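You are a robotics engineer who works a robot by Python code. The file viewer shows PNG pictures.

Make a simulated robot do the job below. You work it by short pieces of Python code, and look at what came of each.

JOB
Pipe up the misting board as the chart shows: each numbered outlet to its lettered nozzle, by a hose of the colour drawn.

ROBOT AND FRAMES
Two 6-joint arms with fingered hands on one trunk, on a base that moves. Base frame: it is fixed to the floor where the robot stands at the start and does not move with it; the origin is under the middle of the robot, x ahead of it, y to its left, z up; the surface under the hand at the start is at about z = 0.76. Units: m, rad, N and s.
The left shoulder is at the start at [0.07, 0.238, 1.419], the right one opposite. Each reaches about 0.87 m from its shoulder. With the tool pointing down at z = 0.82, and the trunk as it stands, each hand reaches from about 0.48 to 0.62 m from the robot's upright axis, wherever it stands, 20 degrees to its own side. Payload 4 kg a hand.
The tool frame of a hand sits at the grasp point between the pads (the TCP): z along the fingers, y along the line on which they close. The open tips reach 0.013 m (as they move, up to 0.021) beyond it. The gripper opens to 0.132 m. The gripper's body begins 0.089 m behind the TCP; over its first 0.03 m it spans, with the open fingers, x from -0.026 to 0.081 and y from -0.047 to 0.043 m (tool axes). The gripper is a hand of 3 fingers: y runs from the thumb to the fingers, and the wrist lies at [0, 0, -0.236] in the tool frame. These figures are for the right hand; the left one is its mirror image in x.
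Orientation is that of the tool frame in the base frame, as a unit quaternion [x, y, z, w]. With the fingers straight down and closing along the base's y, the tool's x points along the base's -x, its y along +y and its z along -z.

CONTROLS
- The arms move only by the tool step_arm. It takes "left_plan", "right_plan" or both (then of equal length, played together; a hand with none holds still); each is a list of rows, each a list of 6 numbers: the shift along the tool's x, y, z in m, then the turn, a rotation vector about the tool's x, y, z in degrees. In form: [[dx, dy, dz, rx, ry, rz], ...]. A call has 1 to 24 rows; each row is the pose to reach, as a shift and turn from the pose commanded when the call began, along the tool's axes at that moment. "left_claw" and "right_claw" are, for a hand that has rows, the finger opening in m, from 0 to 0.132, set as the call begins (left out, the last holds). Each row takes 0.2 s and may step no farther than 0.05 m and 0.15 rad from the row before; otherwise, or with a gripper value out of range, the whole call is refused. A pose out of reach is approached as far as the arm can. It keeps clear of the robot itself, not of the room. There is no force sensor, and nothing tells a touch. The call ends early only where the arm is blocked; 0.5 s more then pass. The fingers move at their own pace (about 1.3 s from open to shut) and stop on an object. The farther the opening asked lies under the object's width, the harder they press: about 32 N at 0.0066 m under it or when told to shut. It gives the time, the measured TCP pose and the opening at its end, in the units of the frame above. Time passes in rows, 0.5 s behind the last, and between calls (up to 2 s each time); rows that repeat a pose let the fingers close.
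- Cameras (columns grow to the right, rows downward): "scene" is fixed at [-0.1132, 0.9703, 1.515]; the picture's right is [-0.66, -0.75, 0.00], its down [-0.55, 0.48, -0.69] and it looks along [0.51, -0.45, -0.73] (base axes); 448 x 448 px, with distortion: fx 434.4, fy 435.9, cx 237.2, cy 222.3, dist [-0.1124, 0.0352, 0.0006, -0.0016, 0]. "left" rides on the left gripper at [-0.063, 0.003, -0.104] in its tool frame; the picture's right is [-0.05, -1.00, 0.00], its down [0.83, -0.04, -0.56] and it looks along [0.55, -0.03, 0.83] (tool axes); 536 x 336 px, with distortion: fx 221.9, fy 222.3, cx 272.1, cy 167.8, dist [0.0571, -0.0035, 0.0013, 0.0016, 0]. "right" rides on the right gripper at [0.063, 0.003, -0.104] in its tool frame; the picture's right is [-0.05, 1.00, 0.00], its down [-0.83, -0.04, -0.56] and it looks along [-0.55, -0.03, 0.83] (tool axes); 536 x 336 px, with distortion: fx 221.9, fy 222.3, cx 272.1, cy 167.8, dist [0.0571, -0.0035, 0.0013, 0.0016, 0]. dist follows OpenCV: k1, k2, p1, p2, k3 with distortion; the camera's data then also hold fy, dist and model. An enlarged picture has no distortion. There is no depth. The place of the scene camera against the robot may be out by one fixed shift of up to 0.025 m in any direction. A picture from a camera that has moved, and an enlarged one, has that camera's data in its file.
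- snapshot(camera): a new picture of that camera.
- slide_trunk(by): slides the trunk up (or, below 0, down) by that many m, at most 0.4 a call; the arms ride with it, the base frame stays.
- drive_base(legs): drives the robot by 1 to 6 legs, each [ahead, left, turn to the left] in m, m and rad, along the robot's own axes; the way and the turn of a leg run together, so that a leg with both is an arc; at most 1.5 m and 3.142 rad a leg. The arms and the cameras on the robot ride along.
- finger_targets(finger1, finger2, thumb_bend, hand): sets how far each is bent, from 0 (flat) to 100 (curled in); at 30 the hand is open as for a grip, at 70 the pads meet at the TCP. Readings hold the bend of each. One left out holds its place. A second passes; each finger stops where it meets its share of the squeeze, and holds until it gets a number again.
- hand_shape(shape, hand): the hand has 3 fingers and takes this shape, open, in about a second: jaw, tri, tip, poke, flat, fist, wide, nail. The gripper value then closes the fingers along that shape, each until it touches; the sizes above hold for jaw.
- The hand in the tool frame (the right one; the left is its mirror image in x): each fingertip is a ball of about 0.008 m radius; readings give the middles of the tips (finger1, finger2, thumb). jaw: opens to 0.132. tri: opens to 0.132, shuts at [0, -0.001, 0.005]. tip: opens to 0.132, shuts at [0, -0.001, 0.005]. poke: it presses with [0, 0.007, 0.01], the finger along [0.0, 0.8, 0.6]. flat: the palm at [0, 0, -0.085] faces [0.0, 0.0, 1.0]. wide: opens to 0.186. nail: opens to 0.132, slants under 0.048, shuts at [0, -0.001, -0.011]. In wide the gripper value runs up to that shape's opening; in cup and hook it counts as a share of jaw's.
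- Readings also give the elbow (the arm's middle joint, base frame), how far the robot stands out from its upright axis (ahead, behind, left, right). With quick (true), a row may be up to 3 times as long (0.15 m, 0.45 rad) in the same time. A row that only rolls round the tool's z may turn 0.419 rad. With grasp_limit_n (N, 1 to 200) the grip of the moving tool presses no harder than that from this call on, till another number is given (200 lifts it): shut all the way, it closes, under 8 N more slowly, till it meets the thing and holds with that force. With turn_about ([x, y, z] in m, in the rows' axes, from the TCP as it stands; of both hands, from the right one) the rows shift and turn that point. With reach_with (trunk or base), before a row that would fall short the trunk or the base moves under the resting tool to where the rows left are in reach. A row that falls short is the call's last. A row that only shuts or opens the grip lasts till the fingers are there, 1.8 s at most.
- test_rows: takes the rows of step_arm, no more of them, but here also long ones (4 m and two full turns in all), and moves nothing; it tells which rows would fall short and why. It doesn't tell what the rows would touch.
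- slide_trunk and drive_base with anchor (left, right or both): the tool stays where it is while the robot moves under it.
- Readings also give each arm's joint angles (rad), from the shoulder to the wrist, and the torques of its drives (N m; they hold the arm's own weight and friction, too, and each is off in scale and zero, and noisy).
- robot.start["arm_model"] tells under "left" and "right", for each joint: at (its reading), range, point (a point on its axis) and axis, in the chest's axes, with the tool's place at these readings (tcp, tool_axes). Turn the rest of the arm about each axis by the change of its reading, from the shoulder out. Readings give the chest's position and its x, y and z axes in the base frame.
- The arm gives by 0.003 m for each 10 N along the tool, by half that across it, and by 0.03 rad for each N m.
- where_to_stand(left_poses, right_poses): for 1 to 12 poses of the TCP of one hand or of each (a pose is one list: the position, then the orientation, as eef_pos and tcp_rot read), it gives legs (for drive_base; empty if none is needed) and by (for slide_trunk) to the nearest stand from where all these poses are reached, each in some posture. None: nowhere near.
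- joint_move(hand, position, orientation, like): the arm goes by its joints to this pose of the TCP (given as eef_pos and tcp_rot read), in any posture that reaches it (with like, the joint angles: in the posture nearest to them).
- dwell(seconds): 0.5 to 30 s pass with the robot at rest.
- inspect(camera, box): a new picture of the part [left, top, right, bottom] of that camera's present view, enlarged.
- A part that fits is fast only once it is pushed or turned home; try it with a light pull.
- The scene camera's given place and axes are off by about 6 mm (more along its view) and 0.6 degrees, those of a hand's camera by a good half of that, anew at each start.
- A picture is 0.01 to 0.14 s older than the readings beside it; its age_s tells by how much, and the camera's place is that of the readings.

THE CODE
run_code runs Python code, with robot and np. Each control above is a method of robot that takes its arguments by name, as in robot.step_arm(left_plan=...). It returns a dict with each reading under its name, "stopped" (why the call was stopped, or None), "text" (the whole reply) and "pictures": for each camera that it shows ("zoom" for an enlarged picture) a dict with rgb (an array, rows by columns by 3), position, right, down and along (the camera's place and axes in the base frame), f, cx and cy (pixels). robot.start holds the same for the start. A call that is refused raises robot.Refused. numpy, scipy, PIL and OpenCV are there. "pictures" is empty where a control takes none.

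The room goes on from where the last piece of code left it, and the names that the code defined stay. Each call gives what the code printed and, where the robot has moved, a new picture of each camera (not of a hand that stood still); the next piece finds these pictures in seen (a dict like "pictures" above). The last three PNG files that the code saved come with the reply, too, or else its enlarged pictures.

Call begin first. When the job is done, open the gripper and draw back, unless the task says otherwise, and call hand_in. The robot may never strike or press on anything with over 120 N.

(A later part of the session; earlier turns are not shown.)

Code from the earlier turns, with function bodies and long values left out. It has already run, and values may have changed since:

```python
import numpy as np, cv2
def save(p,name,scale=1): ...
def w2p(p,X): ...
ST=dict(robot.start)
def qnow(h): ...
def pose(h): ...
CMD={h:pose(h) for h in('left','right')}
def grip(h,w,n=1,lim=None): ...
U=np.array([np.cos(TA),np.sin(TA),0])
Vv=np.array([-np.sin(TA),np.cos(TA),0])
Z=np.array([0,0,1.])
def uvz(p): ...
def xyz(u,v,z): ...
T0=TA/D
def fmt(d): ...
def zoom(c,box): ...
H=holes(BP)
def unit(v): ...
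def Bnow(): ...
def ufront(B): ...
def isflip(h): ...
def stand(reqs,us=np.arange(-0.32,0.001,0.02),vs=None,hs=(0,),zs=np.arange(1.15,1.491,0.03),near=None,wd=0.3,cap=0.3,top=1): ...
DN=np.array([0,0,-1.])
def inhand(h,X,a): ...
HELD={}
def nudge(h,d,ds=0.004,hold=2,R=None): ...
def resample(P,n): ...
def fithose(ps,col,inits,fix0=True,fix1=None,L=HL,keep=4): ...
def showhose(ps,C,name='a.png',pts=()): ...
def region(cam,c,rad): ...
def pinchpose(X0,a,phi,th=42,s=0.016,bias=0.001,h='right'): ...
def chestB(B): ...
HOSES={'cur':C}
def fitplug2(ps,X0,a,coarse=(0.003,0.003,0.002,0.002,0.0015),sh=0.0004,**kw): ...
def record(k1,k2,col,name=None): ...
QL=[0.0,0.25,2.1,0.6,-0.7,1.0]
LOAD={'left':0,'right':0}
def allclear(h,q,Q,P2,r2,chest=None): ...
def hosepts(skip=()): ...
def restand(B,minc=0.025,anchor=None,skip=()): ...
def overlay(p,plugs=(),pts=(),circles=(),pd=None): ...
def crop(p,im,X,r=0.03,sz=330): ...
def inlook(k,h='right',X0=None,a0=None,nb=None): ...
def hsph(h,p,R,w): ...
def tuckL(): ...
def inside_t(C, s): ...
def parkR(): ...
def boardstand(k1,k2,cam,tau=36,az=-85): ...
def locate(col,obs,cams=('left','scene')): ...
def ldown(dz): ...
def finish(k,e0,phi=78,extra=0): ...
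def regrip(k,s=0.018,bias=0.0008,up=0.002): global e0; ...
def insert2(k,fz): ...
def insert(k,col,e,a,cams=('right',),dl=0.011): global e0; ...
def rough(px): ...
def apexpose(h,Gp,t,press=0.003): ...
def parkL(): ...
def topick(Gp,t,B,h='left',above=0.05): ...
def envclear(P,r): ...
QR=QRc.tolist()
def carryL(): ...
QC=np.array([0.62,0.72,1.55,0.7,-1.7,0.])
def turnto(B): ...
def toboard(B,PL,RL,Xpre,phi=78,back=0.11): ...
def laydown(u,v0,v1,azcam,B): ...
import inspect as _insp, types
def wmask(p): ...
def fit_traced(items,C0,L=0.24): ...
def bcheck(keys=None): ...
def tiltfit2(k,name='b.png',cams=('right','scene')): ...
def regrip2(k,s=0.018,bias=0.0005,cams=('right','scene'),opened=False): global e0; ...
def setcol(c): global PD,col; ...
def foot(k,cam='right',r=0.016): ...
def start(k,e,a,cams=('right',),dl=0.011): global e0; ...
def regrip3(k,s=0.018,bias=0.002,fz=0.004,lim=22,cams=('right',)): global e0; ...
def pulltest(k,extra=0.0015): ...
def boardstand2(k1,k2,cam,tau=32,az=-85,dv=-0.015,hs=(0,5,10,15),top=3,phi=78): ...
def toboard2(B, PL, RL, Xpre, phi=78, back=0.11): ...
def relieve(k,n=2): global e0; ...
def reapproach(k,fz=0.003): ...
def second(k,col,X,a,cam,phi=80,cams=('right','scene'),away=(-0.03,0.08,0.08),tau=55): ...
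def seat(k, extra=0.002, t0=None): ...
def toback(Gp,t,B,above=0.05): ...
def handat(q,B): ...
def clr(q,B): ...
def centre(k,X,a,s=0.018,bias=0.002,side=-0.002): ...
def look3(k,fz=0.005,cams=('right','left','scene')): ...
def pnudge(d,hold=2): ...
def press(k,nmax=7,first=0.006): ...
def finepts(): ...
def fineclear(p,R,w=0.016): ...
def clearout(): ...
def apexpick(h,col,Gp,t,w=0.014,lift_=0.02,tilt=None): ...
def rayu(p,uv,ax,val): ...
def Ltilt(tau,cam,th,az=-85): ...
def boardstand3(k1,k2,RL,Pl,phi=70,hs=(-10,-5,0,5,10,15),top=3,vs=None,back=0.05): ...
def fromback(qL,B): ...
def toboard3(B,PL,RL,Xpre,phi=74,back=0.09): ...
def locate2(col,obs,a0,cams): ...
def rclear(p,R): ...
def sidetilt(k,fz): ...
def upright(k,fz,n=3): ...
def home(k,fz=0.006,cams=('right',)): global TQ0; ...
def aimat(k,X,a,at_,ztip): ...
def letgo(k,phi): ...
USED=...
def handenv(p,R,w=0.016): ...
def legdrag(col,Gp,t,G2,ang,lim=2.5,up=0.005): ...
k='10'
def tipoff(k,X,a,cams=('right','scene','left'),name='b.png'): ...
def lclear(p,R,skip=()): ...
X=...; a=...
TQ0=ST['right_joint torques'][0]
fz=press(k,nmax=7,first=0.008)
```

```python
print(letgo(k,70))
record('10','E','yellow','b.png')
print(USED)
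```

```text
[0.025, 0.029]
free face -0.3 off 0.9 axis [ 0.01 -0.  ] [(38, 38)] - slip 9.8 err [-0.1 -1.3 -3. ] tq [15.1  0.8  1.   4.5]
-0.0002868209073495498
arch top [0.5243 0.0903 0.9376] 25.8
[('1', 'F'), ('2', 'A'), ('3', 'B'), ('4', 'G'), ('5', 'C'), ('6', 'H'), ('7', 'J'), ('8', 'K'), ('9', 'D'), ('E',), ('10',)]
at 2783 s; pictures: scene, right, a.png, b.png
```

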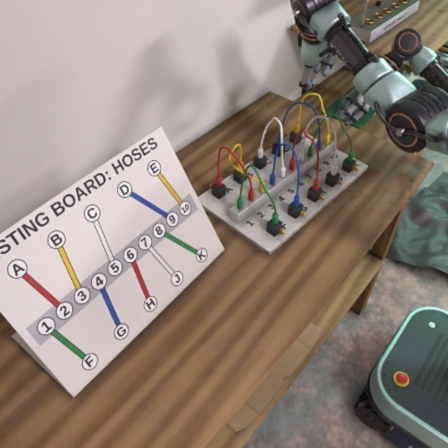

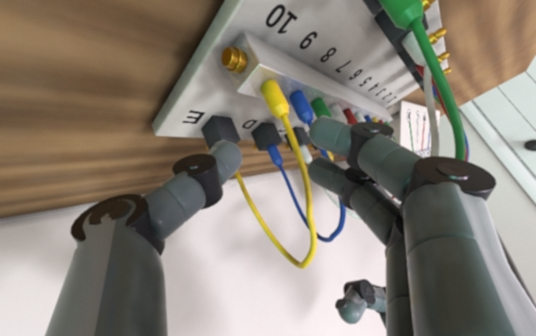

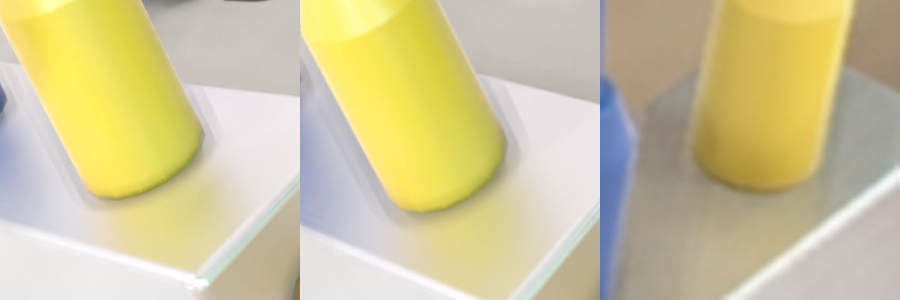

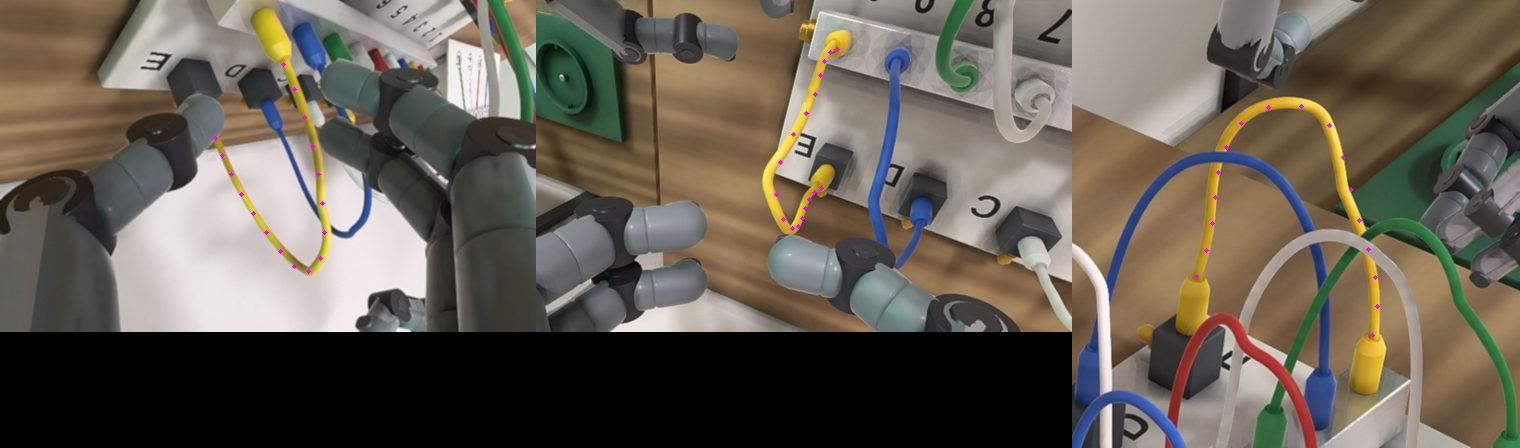

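```python
USED[-2:]=[('10','E')]
def feet(keys,cam,name,n=5):
    ims=[]
    for k_ in keys:
        try: im=foot(k_,cam)
        except Exception as ex: im=np.zeros((300,300,3),np.uint8)
        im=np.ascontiguousarray(cv2.resize(im,(260,260)));cv2.putText(im,k_,(6,28),cv2.FONT_HERSHEY_SIMPLEX,1,(255,0,255),2);ims.append(im)
    while len(ims)%n:ims.append(np.zeros_like(ims[0]))
    save(np.vstack([np.hstack(ims[i:i+n]) for i in range(0,len(ims),n)]),name)
feet(['10','9','8','7','6','E','D','C','K','J'],'right','a.png')
feet([str(i) for i in range(1,11)]+list('ABCDEFGHJK'),'scene','b.png')
```

```text
at 2783 s; pictures: a.png, b.png
```

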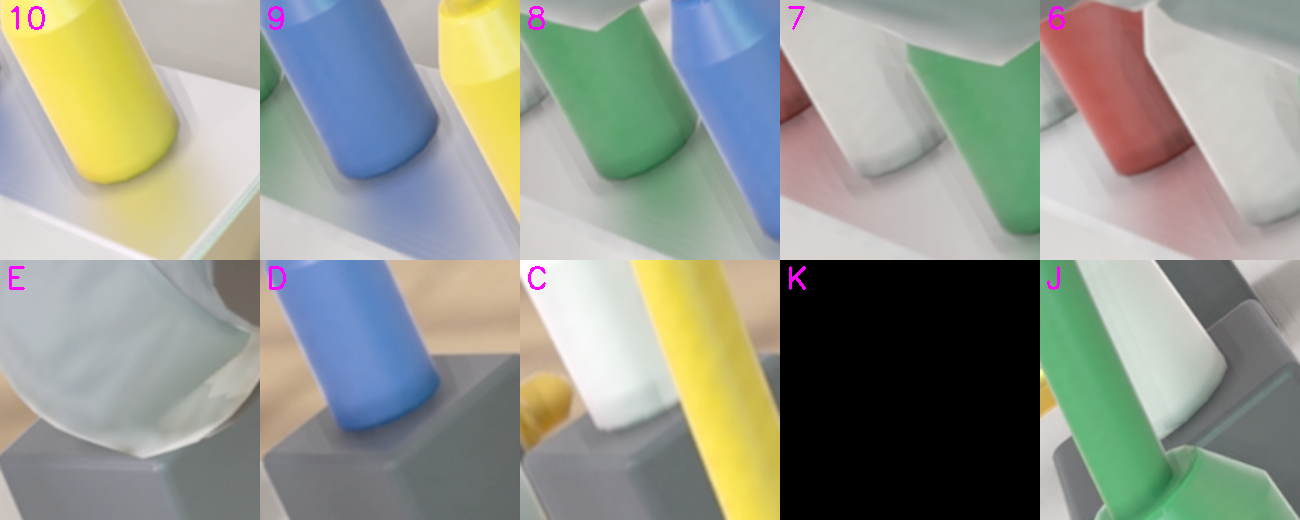

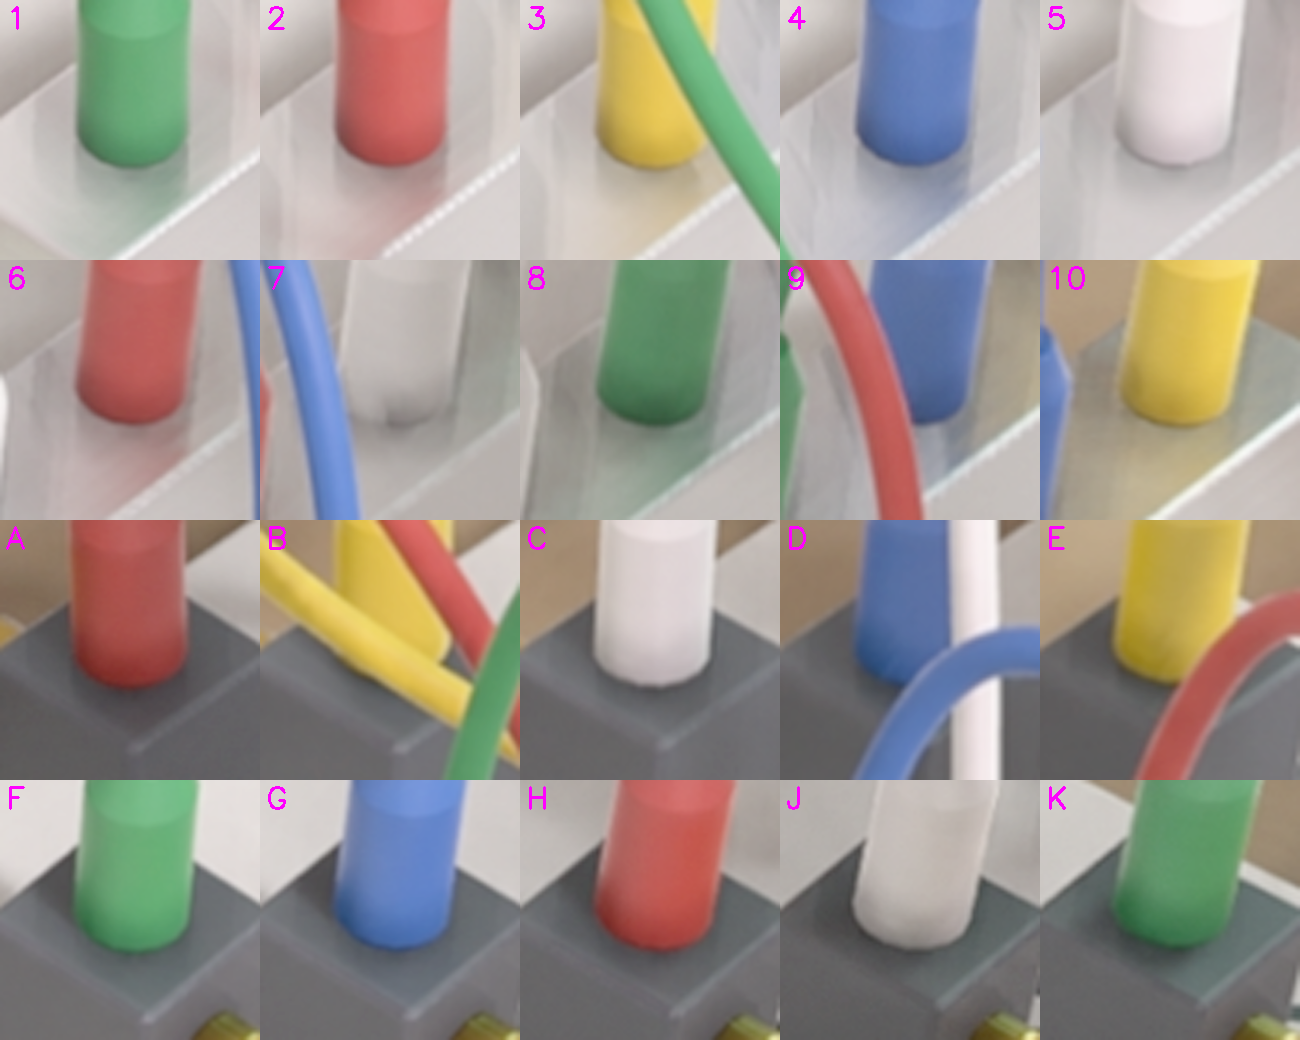

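```python
grip('right',0.052,n=3)
k='E';inlook('E',X0=H['E'],a0=DN)
save(foot('E'),'a.png')
z=zoom('scene',[0,120,240,400]);save(cv2.resize(z['rgb'],None,fx=1.8,fy=1.8),'b.png')
print(bcheck())
```

```text
face -1.0 off 0.5 axis [-0.  0.] [(25, 25)] - slip 46.2 err [-0.2  1.1 -2. ] tq [14.4  1.7  1.2  3.9]
{}
None
at 2785 s; pictures: scene, right, a.png, b.png, s.png
```

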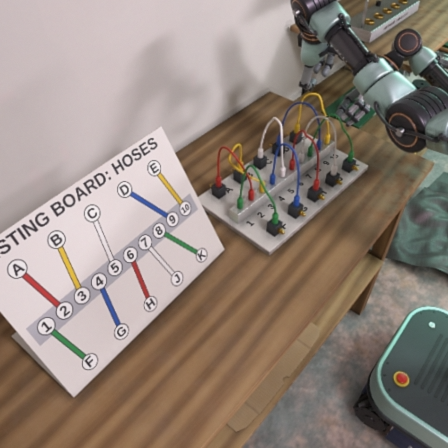

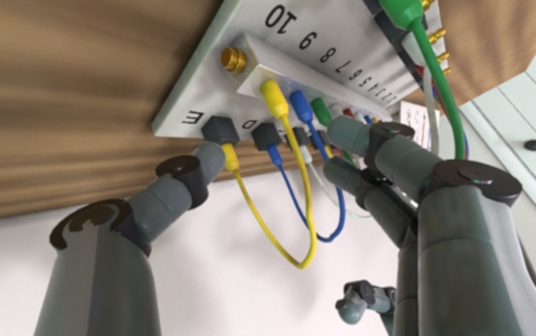

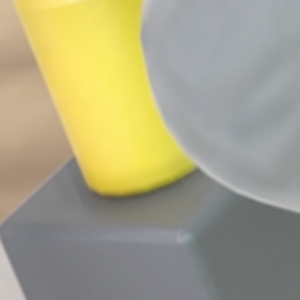

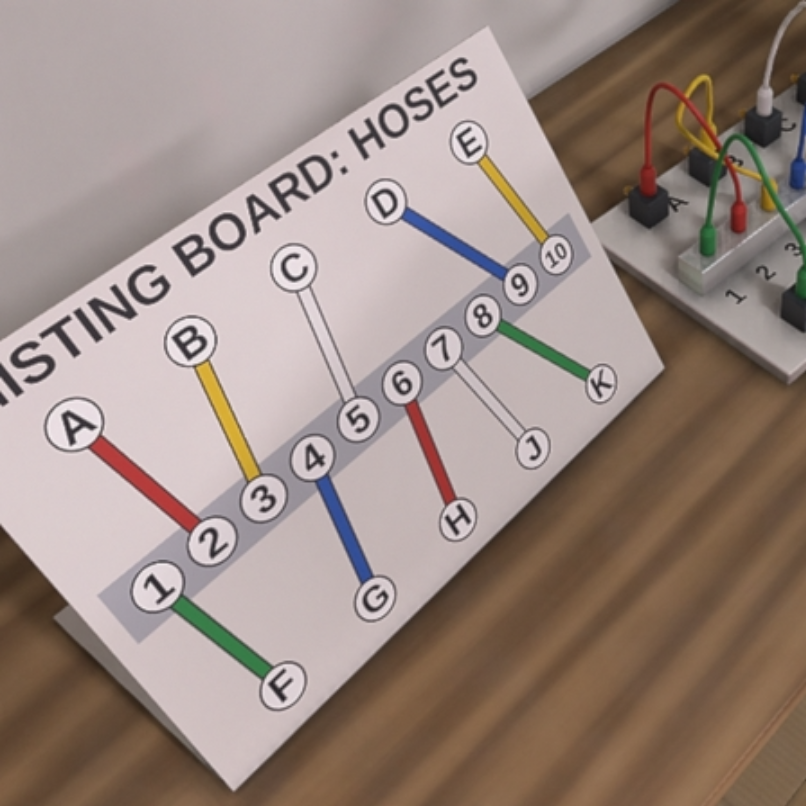

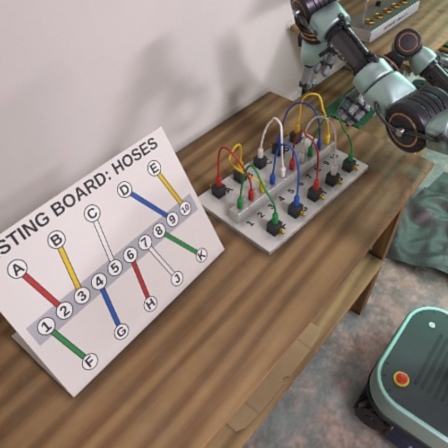

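```python
grip('right',0.034,n=2)
B0=Bnow();print(B0)
cs=[]
for dz in(0,0.012,0.025,0.038,0.05):
    ch=chestB(np.r_[B0[:3],B0[3]+dz]);d_={h:fmt({k_:v for k_,v in allclear(h,qnow(h),hosepts(()),np.full((1,3),9.),np.zeros(1),ch).items() if v<0.06}) for h in('left','right')};print(dz,d_);cs+=[v for h in d_ for v in d_[h].values()]
if min(cs)>0.01:
    restand(np.r_[Bnow()[:3],1.24],minc=0.005);print(Bnow(),uvz(pose('right')[0]),uvz(pose('left')[0]))
```

```text
[-0.1469  0.1198  0.3517  1.1906]
0 {'left': {'hose': 0.03}, 'right': {'board': 0.058, 'shelf': 0.028, 'hose': 0.037}}
0.012 {'left': {'hose': 0.04}, 'right': {'shelf': 0.038, 'hose': 0.042}}
0.025 {'left': {'hose': 0.053}, 'right': {'shelf': 0.049, 'hose': 0.047}}
0.038 {'left': {}, 'right': {'hose': 0.052}}
0.05 {'left': {}, 'right': {'hose': 0.057}}
trunk [-0.1517, 0.0985, 1.2395] None
[-0.1469  0.1198  0.3517  1.2395] [0.4612 0.0382 0.923 ] [0.5238 0.0939 1.0283]
at 2787 s; pictures: scene, right, left
```

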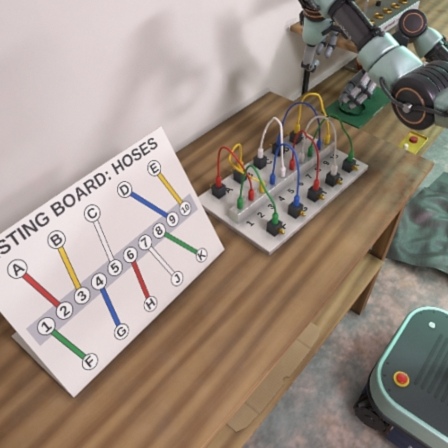

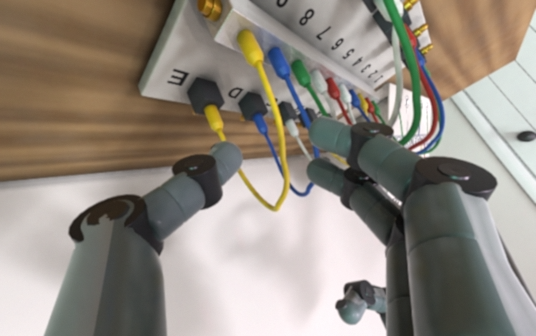

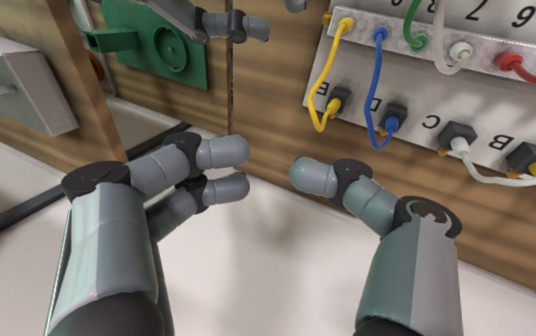

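```python
feet(['1','2','3','4','5','E','D','C','B','A'],'right','a.png')
parkR()
print(uvz(pose('right')[0]),qnow('right'))
```

```text
[ 0.3812 -0.0922  0.9791] [-0.305  0.257  2.358  0.307 -0.737  0.545]
at 2791 s; pictures: scene, right, a.png
```

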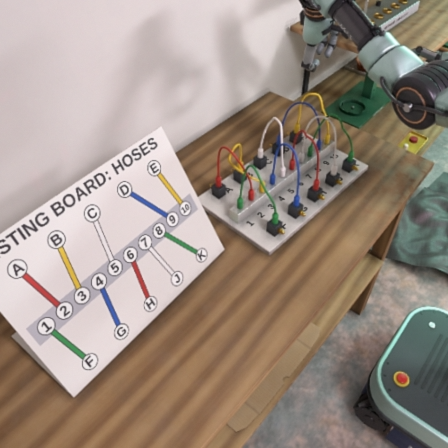

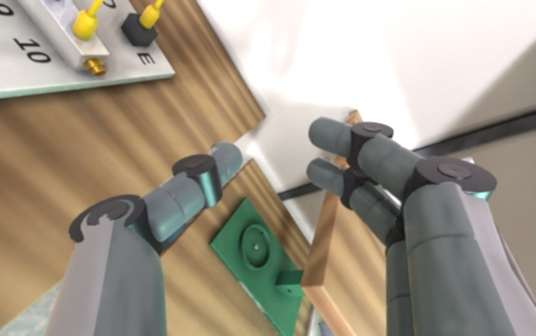

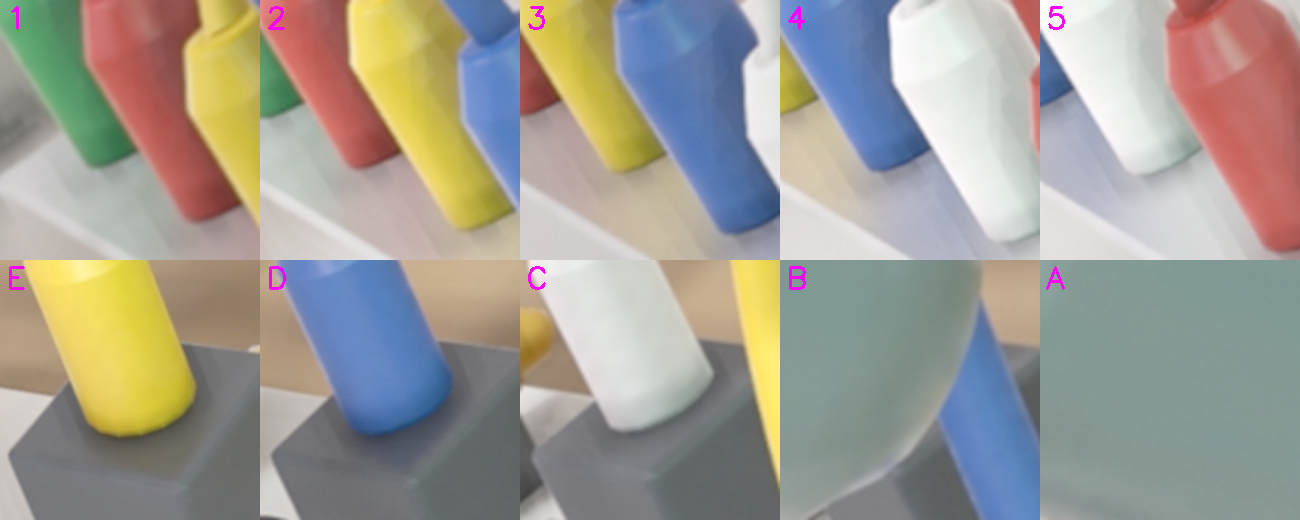

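```python
restand([-0.2,0.2,5,Bnow()[3]],minc=0.005)
print(Bnow(),uvz(pose('left')[0]))
feet(['A','B','C','D','E','1','2','3','4','5'],'left','a.png')
```

```text
base [-0.1939  0.2007  5.0499] None
[-0.1939  0.2007  5.0499  1.2387] [0.4693 0.2246 1.0289]
at 2793 s; pictures: scene, right, left, a.png
```

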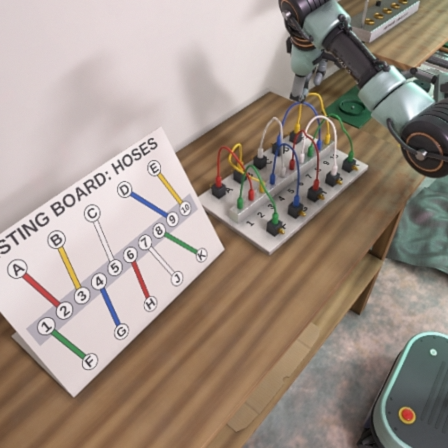

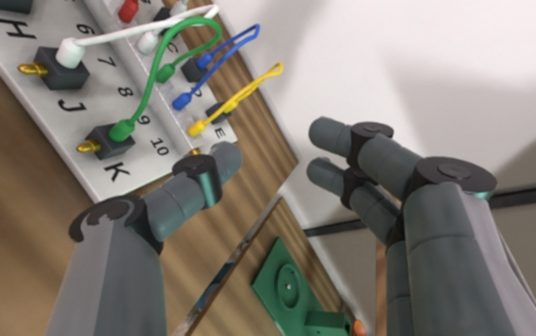

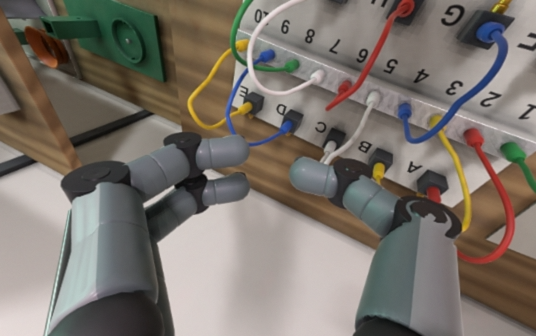

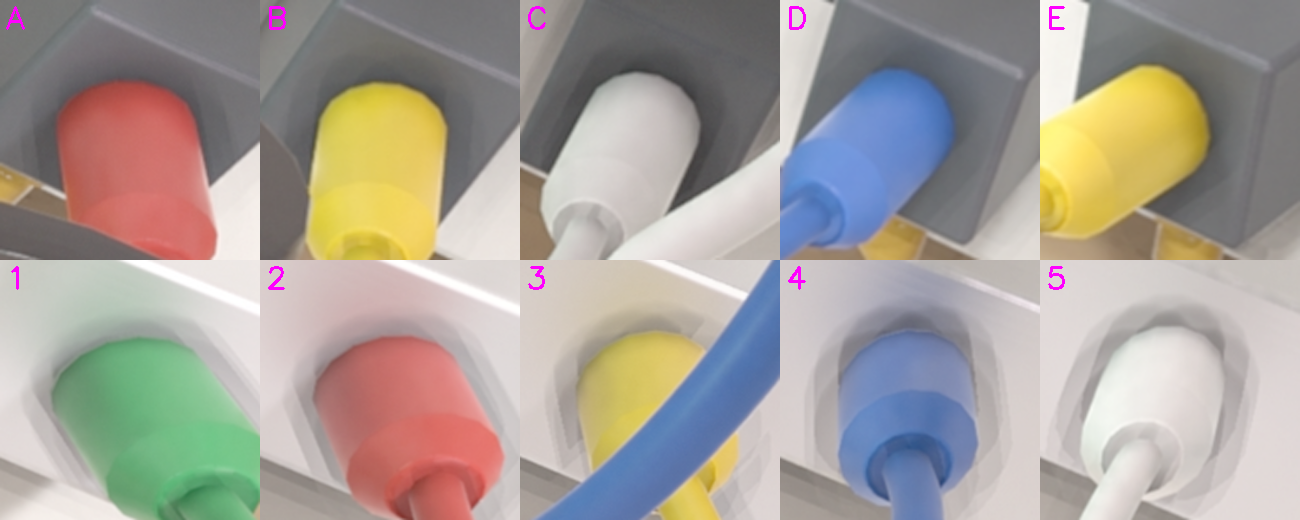

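```python
restand(np.r_[Bnow()[:3],1.47],minc=0.01)
print(uvz(pose('left')[0]),uvz(pose('right')[0]))
res={}
for k_ in [str(i) for i in range(1,11)]+list('ABCDEFGHJK'):
    z=region('scene',H[k_]+[0,0,0.014],0.03)
    X_,a_,inl=fitplug2([z],H[k_].copy(),DN,parts='bcr',coarse=(0.002,0.0015),sh=0.0002)
    # height along the socket's axis that matches the fitted face in the picture
    hs=np.linspace(-0.004,0.008,121);uv=w2p(z,X_);h_=hs[np.argmin(np.linalg.norm(w2p(z,H[k_]+hs[:,None]*Z)-uv,axis=1))]
    res[k_]=(round(float(h_)*1000,1),inl[0][0])
print(res)
```

```text
trunk [-0.2165, 0.1686, 1.4683] None
[0.4706 0.2244 1.2595] [0.346  0.0276 1.2109]
{'1': (0.2, (38, 38)), '2': (0.1, (38, 38)), '3': (0.0, (30, 34)), '4': (0.3, (38, 38)), '5': (0.5, (33, 36)), '6': (-0.2, (38, 38)), '7': (1.1, (35, 38)), '8': (-0.4, (38, 38)), '9': (0.0, (29, 32)), '10': (0.5, (38, 38)), 'A': (0.3, (36, 38)), 'B': (2.2, (24, 28)), 'C': (0.2, (38, 38)), 'D': (0.1, (19, 20)), 'E': (0.5, (33, 34)), 'F': (0.1, (38, 38)), 'G': (0.0, (37, 38)), 'H': (0.0, (37, 38)), 'J': (0.4, (38, 38)), 'K': (-0.1, (38, 38))}
at 2797 s; pictures: scene, right, left, 6581_zoom.png, 6583_zoom.png, 6585_zoom.png
```

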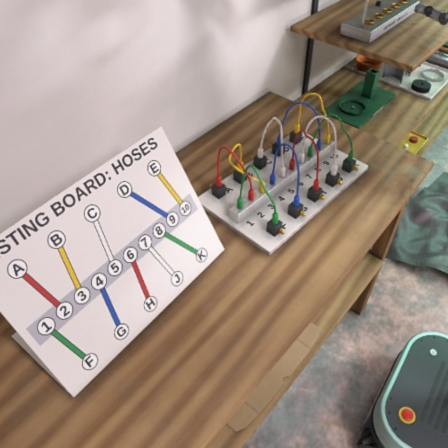

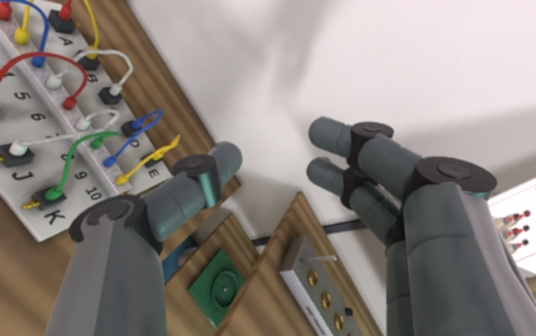

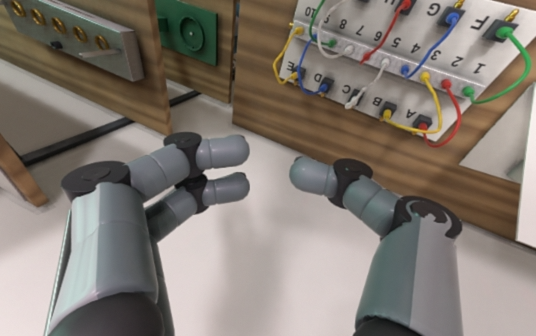

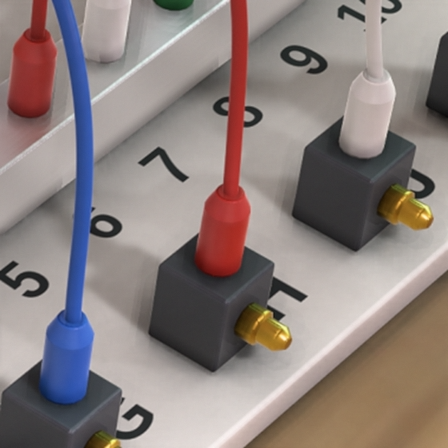

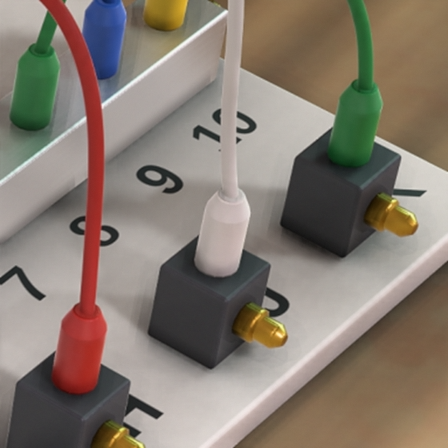

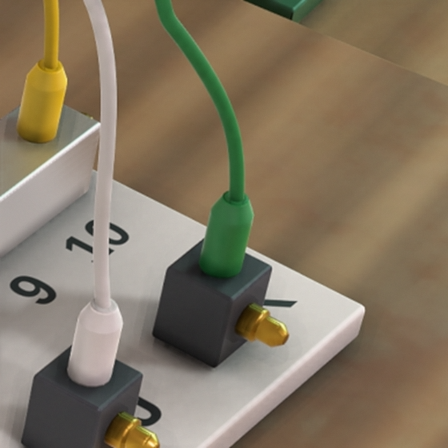

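```python
ims=[];ims2=[]
for k_ in ['A','B','C','7','8']:
    z=region('scene',H[k_]+[0,0,0.014],0.03)
    ims.append(crop(z,z['rgb'],H[k_]+[0,0,0.014],0.022,280));ims2.append(crop(z,overlay(z,[(H[k_],DN)]),H[k_]+[0,0,0.014],0.022,280))
save(np.vstack([np.hstack(ims),np.hstack(ims2)]),'a.png')
```

```text
at 2797 s; pictures: a.png
```

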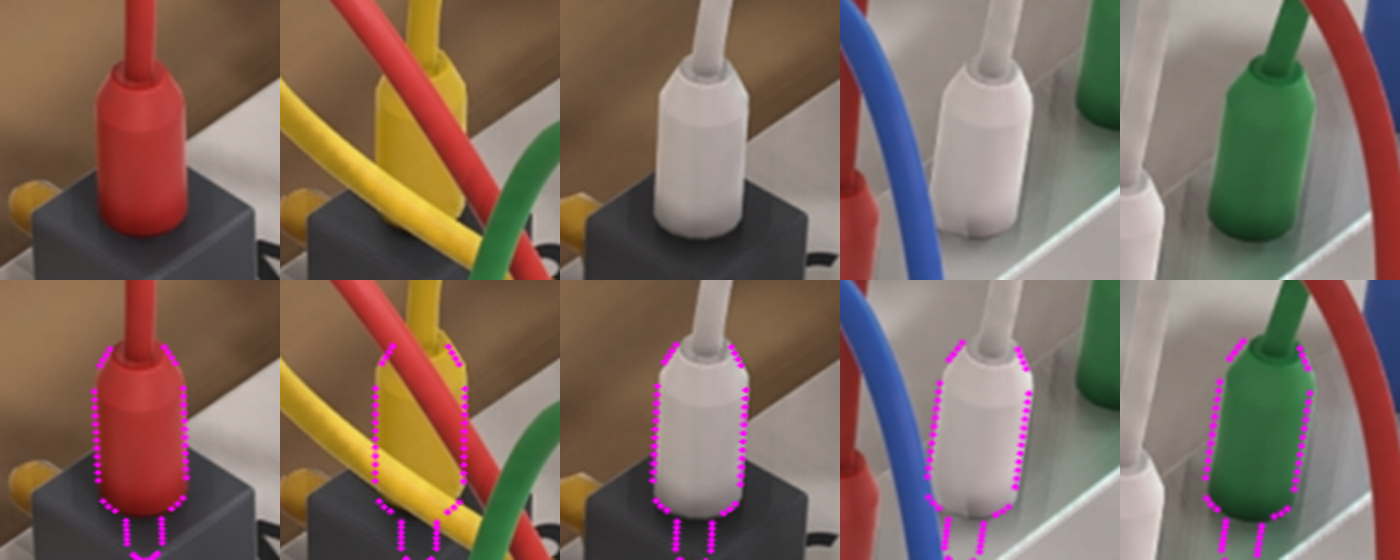

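```python
for k_ in 'ABC':print(k_,uvz(H[k_]))
for k_ in '12345':print(k_,uvz(H[k_]))
for n_ in ['3B','2A','5C']:
    print(n_,np.round([uvz(c_) for c_ in HOSES[n_]],3).tolist())
print(HOSES.keys())
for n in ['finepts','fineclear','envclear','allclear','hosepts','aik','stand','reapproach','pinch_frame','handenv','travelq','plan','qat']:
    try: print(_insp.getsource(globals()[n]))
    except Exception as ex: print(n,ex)
```

```text
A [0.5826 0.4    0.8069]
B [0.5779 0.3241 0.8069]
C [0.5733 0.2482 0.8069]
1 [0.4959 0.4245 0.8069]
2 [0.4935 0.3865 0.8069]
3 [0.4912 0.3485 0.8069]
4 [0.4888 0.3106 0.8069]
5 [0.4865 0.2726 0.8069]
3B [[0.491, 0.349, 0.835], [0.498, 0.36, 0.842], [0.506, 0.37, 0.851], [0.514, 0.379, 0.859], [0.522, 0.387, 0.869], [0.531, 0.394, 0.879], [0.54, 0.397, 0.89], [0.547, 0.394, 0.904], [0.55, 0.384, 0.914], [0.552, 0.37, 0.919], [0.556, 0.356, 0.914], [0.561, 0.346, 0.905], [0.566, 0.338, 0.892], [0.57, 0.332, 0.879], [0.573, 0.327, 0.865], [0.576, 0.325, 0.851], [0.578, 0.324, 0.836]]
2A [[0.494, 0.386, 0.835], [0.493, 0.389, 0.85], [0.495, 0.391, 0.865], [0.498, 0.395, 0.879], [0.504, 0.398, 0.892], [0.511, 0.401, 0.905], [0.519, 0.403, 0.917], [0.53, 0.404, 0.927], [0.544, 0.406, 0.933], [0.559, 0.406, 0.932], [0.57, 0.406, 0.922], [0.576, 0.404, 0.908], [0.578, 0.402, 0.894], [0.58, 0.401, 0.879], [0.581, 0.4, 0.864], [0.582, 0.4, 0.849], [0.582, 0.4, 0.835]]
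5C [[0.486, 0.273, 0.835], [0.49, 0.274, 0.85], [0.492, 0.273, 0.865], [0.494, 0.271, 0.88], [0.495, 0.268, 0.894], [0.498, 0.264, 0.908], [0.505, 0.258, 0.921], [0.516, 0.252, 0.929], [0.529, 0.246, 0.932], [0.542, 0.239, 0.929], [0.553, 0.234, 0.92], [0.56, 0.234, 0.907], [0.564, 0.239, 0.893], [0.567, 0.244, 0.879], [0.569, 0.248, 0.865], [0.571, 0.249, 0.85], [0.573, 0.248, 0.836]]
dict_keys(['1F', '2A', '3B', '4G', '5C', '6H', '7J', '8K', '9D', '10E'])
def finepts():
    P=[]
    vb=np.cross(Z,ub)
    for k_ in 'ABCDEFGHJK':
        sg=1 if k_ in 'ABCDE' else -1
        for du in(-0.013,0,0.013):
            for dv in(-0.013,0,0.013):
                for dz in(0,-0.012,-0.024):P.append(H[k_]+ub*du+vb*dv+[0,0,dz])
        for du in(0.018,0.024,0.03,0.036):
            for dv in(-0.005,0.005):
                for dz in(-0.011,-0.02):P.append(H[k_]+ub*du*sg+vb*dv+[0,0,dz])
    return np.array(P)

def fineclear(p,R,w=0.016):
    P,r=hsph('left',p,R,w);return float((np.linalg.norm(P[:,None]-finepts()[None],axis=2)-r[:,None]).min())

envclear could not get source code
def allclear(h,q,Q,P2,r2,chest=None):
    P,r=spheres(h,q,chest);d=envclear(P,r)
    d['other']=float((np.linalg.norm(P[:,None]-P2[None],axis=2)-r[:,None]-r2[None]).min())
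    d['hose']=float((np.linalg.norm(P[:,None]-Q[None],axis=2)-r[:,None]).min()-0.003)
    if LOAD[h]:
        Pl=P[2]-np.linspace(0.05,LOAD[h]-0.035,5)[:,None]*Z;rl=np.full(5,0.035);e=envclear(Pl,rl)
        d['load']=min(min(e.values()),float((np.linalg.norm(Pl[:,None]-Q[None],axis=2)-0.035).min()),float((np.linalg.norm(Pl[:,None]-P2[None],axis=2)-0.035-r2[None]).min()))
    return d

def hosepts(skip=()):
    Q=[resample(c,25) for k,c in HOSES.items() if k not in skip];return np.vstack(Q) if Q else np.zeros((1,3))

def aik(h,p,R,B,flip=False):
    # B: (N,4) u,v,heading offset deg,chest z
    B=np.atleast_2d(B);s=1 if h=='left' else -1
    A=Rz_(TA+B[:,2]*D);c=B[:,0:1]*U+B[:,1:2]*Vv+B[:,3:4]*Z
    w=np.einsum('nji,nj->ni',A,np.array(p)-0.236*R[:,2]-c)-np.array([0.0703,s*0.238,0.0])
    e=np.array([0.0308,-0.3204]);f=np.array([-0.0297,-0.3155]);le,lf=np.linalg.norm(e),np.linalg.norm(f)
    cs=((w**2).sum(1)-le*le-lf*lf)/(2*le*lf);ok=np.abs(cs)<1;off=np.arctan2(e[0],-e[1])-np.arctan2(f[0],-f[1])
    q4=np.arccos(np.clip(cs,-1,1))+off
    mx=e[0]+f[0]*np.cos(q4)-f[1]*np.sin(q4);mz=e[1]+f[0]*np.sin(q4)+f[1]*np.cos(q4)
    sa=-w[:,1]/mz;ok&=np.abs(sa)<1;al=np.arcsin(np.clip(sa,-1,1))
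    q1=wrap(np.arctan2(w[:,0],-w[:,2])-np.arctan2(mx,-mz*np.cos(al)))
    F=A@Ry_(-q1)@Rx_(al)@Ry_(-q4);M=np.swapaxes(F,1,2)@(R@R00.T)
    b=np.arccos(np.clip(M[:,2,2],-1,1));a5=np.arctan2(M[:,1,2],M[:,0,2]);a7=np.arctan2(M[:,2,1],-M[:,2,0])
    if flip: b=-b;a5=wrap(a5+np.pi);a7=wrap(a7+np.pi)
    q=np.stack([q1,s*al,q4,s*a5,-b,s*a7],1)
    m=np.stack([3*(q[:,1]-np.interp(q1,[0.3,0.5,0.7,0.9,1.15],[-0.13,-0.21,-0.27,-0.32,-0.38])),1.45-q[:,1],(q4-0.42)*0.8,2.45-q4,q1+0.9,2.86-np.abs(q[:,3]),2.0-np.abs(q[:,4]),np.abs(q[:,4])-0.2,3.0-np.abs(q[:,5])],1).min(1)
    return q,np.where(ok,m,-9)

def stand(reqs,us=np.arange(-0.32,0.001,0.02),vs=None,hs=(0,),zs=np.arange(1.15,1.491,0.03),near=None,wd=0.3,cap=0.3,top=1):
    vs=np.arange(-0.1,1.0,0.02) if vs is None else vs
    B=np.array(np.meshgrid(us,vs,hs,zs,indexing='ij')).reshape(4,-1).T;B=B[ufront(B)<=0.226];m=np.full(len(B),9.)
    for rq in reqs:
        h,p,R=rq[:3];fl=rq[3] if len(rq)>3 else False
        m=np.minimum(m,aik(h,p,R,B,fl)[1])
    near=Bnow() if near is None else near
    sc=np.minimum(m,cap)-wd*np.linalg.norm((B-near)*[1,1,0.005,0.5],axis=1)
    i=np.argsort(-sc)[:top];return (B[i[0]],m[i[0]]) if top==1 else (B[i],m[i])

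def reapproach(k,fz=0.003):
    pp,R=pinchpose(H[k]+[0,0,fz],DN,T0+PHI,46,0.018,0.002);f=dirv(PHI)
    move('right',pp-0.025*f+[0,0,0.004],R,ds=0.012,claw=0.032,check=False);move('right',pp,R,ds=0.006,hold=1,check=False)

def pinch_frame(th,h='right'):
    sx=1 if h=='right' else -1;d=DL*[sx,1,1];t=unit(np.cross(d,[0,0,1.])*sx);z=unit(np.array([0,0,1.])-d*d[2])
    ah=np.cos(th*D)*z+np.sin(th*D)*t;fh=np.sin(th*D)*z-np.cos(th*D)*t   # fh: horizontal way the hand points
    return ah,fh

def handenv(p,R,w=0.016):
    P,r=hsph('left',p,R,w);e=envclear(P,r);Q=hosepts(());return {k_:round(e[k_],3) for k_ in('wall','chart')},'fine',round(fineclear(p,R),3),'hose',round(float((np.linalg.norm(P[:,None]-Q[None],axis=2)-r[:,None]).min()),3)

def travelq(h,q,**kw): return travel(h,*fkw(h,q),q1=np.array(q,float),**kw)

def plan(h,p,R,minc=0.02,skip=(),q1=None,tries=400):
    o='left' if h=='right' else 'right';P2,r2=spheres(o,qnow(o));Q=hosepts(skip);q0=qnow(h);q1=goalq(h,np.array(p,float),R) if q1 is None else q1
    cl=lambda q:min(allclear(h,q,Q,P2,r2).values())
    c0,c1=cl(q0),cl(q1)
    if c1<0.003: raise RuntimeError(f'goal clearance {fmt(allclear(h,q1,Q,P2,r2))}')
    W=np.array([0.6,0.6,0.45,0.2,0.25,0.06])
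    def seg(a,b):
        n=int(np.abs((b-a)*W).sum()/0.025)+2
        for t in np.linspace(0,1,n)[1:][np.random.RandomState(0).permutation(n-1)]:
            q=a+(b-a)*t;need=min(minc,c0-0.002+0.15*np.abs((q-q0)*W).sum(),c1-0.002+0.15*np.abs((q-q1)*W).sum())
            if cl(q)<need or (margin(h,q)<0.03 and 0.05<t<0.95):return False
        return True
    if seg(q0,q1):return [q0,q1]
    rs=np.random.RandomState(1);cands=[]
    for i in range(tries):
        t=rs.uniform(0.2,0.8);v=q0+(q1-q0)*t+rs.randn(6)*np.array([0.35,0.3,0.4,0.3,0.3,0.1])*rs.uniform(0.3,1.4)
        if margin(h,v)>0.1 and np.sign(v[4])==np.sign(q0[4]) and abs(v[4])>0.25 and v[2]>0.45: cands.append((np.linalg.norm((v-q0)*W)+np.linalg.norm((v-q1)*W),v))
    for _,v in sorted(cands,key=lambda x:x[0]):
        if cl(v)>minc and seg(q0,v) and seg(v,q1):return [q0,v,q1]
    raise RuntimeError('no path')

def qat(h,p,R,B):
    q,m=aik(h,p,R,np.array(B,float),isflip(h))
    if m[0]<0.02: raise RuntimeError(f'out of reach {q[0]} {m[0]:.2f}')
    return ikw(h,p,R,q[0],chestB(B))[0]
at 2797 s; pictures: none, as the robot has not moved
```

```python
c=H['B']+xyz(-0.04,0,0.06)
ps=[z for z in(region(cm,c,0.13) for cm in('left','scene')) if z is not None]
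for n_,col_ in(('3B','yellow'),('2A','red'),('5C','white'),('4G','blue')):
    if col_=='white':continue
    C0=HOSES[n_];C1,cost=fithose(ps,col_,[C0],fix1=C0[-1]);print(n_,round(cost,1),np.round(np.linalg.norm(C1-C0,axis=1).max()*1000,1));HOSES[n_]=C1 if np.linalg.norm(C1-C0,axis=1).max()<0.02 else C0
showhose(ps,np.vstack([HOSES[n_] for n_ in('3B','2A','5C','4G')]),'a.png')
KEYS=[str(i) for i in range(1,11)]+list('ABCDEFGHJK')
PL_=np.array([H[k_]+[0,0,z_] for k_ in KEYS if k_!='B' for z_ in(0.004,0.012,0.02)])
QH=np.vstack([resample(c_,49) for c_ in HOSES.values()]);FP=finepts()
def hclear(h,p,R,w):
    P,r=hsph(h,p,R,w);e=envclear(P,r);dd=lambda Q:float((np.linalg.norm(P[:,None]-Q[None],axis=2)-r[:,None]).min())
    return dict(hose=dd(QH)-0.003,plug=dd(PL_)-0.007,fine=dd(FP),wall=e['wall'],chart=e['chart'])
out=[]
for h in('left','right'):
    for phi in range(0,360,10):
        for th in range(-50,51,5):
            p,R=pinchpose(H['B']+[0,0,0.002],DN,T0+phi,th,0.018,0.001,h);d=hclear(h,p,R,0.026);out.append((min(d.values()),h,phi,th,d))
out.sort(key=lambda o:-o[0])
n=0
for sc,h,phi,th,d in out[:400]:
    p,R=pinchpose(H['B']+[0,0,0.002],DN,T0+phi,th,0.018,0.001,h)
    B,m=stand([(h,p,R,isflip(h)),(h,p-0.08*R[:,2],R,isflip(h))],hs=(-20,-10,0,10,20))
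    if m>0.1:
        print(round(sc,4),h,phi,th,fmt(d),np.round(B,2),round(m,2));n+=1
        if n>=25:break
```

```text
3B 18.7 2.5
2A 11.2 4.9
4G 14.7 9.2
0.0107 right 350 5 {'hose': 0.011, 'plug': 0.036, 'fine': 0.012, 'wall': 0.177, 'chart': 0.129} [-0.06  0.28 20.    1.36] 0.31
0.0107 left 90 0 {'hose': 0.011, 'plug': 0.034, 'fine': 0.013, 'wall': 0.172, 'chart': 0.126} [ -0.08   0.2  -20.     1.39] 0.31
0.0107 right 280 -5 {'hose': 0.011, 'plug': 0.04, 'fine': 0.011, 'wall': 0.167, 'chart': 0.123} [-0.06  0.28 20.    1.36] 0.29
0.0106 left 80 0 {'hose': 0.011, 'plug': 0.038, 'fine': 0.012, 'wall': 0.17, 'chart': 0.124} [ -0.08   0.2  -20.     1.39] 0.31
0.0106 left 100 5 {'hose': 0.011, 'plug': 0.033, 'fine': 0.011, 'wall': 0.169, 'chart': 0.146} [ -0.06   0.2  -20.     1.42] 0.32
0.0106 left 100 0 {'hose': 0.011, 'plug': 0.031, 'fine': 0.012, 'wall': 0.172, 'chart': 0.127} [ -0.08   0.2  -20.     1.39] 0.31
0.0106 left 90 5 {'hose': 0.011, 'plug': 0.036, 'fine': 0.012, 'wall': 0.172, 'chart': 0.146} [ -0.08   0.22 -20.     1.39] 0.3
0.0106 left 110 0 {'hose': 0.011, 'plug': 0.029, 'fine': 0.011, 'wall': 0.165, 'chart': 0.129} [ -0.08   0.2  -20.     1.39] 0.31
0.0106 right 0 0 {'hose': 0.011, 'plug': 0.031, 'fine': 0.012, 'wall': 0.16, 'chart': 0.135} [-0.06  0.38 20.    1.39] 0.3
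0.0105 left 80 5 {'hose': 0.011, 'plug': 0.039, 'fine': 0.012, 'wall': 0.171, 'chart': 0.145} [ -0.08   0.2  -20.     1.39] 0.3
0.0105 left 110 5 {'hose': 0.011, 'plug': 0.031, 'fine': 0.01, 'wall': 0.162, 'chart': 0.144} [ -0.06   0.18 -20.     1.42] 0.32
0.0105 left 100 10 {'hose': 0.01, 'plug': 0.035, 'fine': 0.011, 'wall': 0.165, 'chart': 0.154} [ -0.06   0.16 -20.     1.42] 0.3
0.0104 right 10 -5 {'hose': 0.01, 'plug': 0.03, 'fine': 0.011, 'wall': 0.138, 'chart': 0.129} [-0.06  0.46 20.    1.39] 0.26
0.0104 left 90 10 {'hose': 0.01, 'plug': 0.037, 'fine': 0.012, 'wall': 0.172, 'chart': 0.159} [ -0.04   0.18 -10.     1.39] 0.3
0.0104 left 70 5 {'hose': 0.01, 'plug': 0.038, 'fine': 0.012, 'wall': 0.17, 'chart': 0.143} [ -0.06   0.14 -10.     1.39] 0.3
0.0104 right 0 -5 {'hose': 0.01, 'plug': 0.031, 'fine': 0.012, 'wall': 0.139, 'chart': 0.133} [-0.06  0.44 20.    1.39] 0.27
0.0104 right 300 -5 {'hose': 0.011, 'plug': 0.041, 'fine': 0.01, 'wall': 0.158, 'chart': 0.12} [-0.06  0.36 20.    1.39] 0.31
0.0104 left 80 10 {'hose': 0.01, 'plug': 0.037, 'fine': 0.011, 'wall': 0.171, 'chart': 0.157} [ -0.08   0.22 -20.     1.39] 0.31
0.0103 left 100 15 {'hose': 0.01, 'plug': 0.037, 'fine': 0.011, 'wall': 0.162, 'chart': 0.158} [ -0.06   0.08 -20.     1.42] 0.3
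0.0103 left 270 -10 {'hose': 0.01, 'plug': 0.03, 'fine': 0.011, 'wall': 0.156, 'chart': 0.134} [ -0.04   0.08 -10.     1.39] 0.29
0.0103 left 90 15 {'hose': 0.01, 'plug': 0.038, 'fine': 0.011, 'wall': 0.172, 'chart': 0.165} [ -0.04   0.16 -10.     1.39] 0.3
0.0103 right 20 -5 {'hose': 0.01, 'plug': 0.029, 'fine': 0.01, 'wall': 0.138, 'chart': 0.124} [-0.06  0.46 20.    1.39] 0.26
0.0103 right 290 -5 {'hose': 0.011, 'plug': 0.041, 'fine': 0.01, 'wall': 0.163, 'chart': 0.121} [-0.06  0.34 20.    1.39] 0.3
0.0103 right 320 -10 {'hose': 0.01, 'plug': 0.047, 'fine': 0.011, 'wall': 0.134, 'chart': 0.127} [-0.06  0.34 20.    1.36] 0.23
0.0102 left 280 -10 {'hose': 0.01, 'plug': 0.025, 'fine': 0.011, 'wall': 0.148, 'chart': 0.138} [ -0.06   0.   -20.     1.39] 0.31
at 2797 s; pictures: a.png
```

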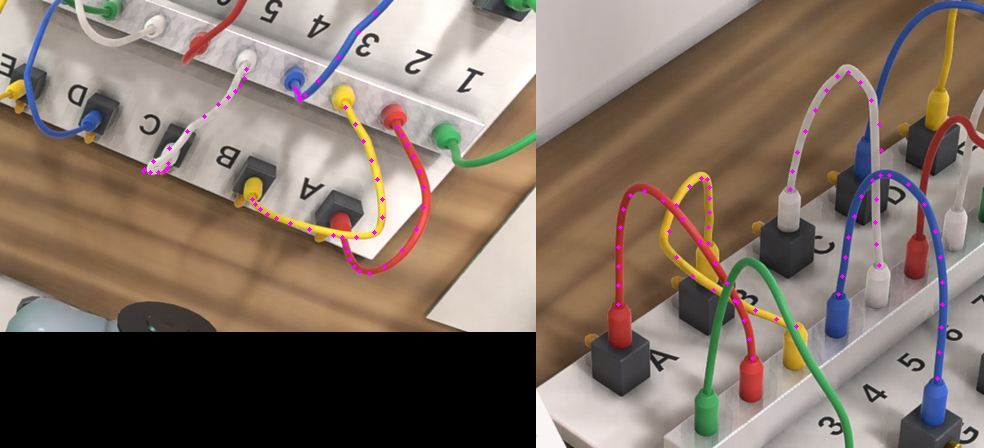

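```python
out2=[]
for sc,h,phi,th,d in out:
    if sc<0.004:break
    p,R=pinchpose(H['B']+[0,0,0.002],DN,T0+phi,th,0.018,0.001,h);best=None
    for nm,dv in(('z',-R[:,2]),('up',Z),('up-v',unit(Z-0.2*Vv)),('up+u',unit(Z+0.2*U)),('up+u-v',unit(Z+0.2*U-0.2*Vv)),('up++u-v',unit(Z+0.4*U-0.3*Vv))):
        c_=min(min(hclear(h,p+dv*t,R,0.026).values()) for t in np.arange(0.01,0.14,0.01))
        if best is None or c_>best[0]:best=(c_,nm)
    out2.append((min(sc,best[0]),h,phi,th,best[1],round(sc,4)))
out2.sort(key=lambda o:-o[0])
for hand in('right','left'):
    n=0
    for c_,h,phi,th,nm,sc in out2:
        if h!=hand:continue
        p,R=pinchpose(H['B']+[0,0,0.002],DN,T0+phi,th,0.018,0.001,h)
        B,m=stand([(h,p,R,isflip(h)),(h,p+[0,0,0.14],R,isflip(h))],hs=(-20,-10,0,10,20))
        if m>0.15:
            print(round(c_,4),h,phi,th,nm,sc,np.round(B,2),round(m,2),'cam',np.round(uvz(p+R@np.array([0.063 if h=='right' else -0.063,0,-0.104])),3));n+=1
            if n>=12:break
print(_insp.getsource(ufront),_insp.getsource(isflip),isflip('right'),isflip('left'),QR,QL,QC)
```

```text
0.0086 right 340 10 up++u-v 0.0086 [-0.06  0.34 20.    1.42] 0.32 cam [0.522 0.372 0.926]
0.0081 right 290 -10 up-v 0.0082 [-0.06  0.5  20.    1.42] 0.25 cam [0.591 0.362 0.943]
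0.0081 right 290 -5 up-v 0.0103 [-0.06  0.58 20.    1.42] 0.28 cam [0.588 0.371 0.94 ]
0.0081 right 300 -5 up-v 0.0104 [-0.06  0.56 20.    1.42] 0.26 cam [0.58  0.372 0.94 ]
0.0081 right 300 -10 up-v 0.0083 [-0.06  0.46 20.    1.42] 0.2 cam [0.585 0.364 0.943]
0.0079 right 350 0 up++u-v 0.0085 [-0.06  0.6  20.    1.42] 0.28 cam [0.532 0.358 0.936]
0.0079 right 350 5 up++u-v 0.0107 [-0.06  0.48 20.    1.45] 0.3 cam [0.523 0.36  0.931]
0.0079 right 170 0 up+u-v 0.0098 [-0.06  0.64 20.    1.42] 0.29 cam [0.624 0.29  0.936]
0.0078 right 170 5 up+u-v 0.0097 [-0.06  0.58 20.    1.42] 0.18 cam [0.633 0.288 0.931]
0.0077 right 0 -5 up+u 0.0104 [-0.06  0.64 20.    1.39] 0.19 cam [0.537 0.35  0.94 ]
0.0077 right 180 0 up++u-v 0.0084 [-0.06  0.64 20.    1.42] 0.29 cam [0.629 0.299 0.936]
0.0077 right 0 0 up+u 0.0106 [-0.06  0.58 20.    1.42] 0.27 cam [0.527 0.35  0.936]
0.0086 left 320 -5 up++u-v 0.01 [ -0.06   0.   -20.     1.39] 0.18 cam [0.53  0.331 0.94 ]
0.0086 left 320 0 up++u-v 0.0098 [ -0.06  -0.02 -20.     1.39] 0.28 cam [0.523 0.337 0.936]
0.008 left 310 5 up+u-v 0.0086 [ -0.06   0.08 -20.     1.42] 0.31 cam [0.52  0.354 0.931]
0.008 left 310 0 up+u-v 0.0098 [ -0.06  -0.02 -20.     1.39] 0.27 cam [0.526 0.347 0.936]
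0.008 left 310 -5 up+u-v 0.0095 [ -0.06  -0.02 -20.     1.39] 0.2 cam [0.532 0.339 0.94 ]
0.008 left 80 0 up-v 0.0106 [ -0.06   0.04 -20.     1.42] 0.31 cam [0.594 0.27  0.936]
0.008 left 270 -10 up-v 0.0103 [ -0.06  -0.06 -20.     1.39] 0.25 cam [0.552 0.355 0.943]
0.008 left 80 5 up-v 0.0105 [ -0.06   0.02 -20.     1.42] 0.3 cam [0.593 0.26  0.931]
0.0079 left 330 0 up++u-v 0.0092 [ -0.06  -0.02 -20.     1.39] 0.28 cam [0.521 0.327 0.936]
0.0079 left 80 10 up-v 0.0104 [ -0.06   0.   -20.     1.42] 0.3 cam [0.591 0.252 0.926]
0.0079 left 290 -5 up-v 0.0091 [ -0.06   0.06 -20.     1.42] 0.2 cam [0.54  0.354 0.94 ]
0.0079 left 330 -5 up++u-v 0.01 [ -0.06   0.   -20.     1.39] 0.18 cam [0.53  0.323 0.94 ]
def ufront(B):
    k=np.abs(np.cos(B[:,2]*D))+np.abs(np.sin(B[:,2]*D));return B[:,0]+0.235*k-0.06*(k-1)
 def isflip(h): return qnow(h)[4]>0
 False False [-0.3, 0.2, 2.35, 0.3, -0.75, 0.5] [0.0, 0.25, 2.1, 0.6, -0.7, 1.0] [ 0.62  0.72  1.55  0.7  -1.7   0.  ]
at 2797 s; pictures: none, as the robot has not moved
```

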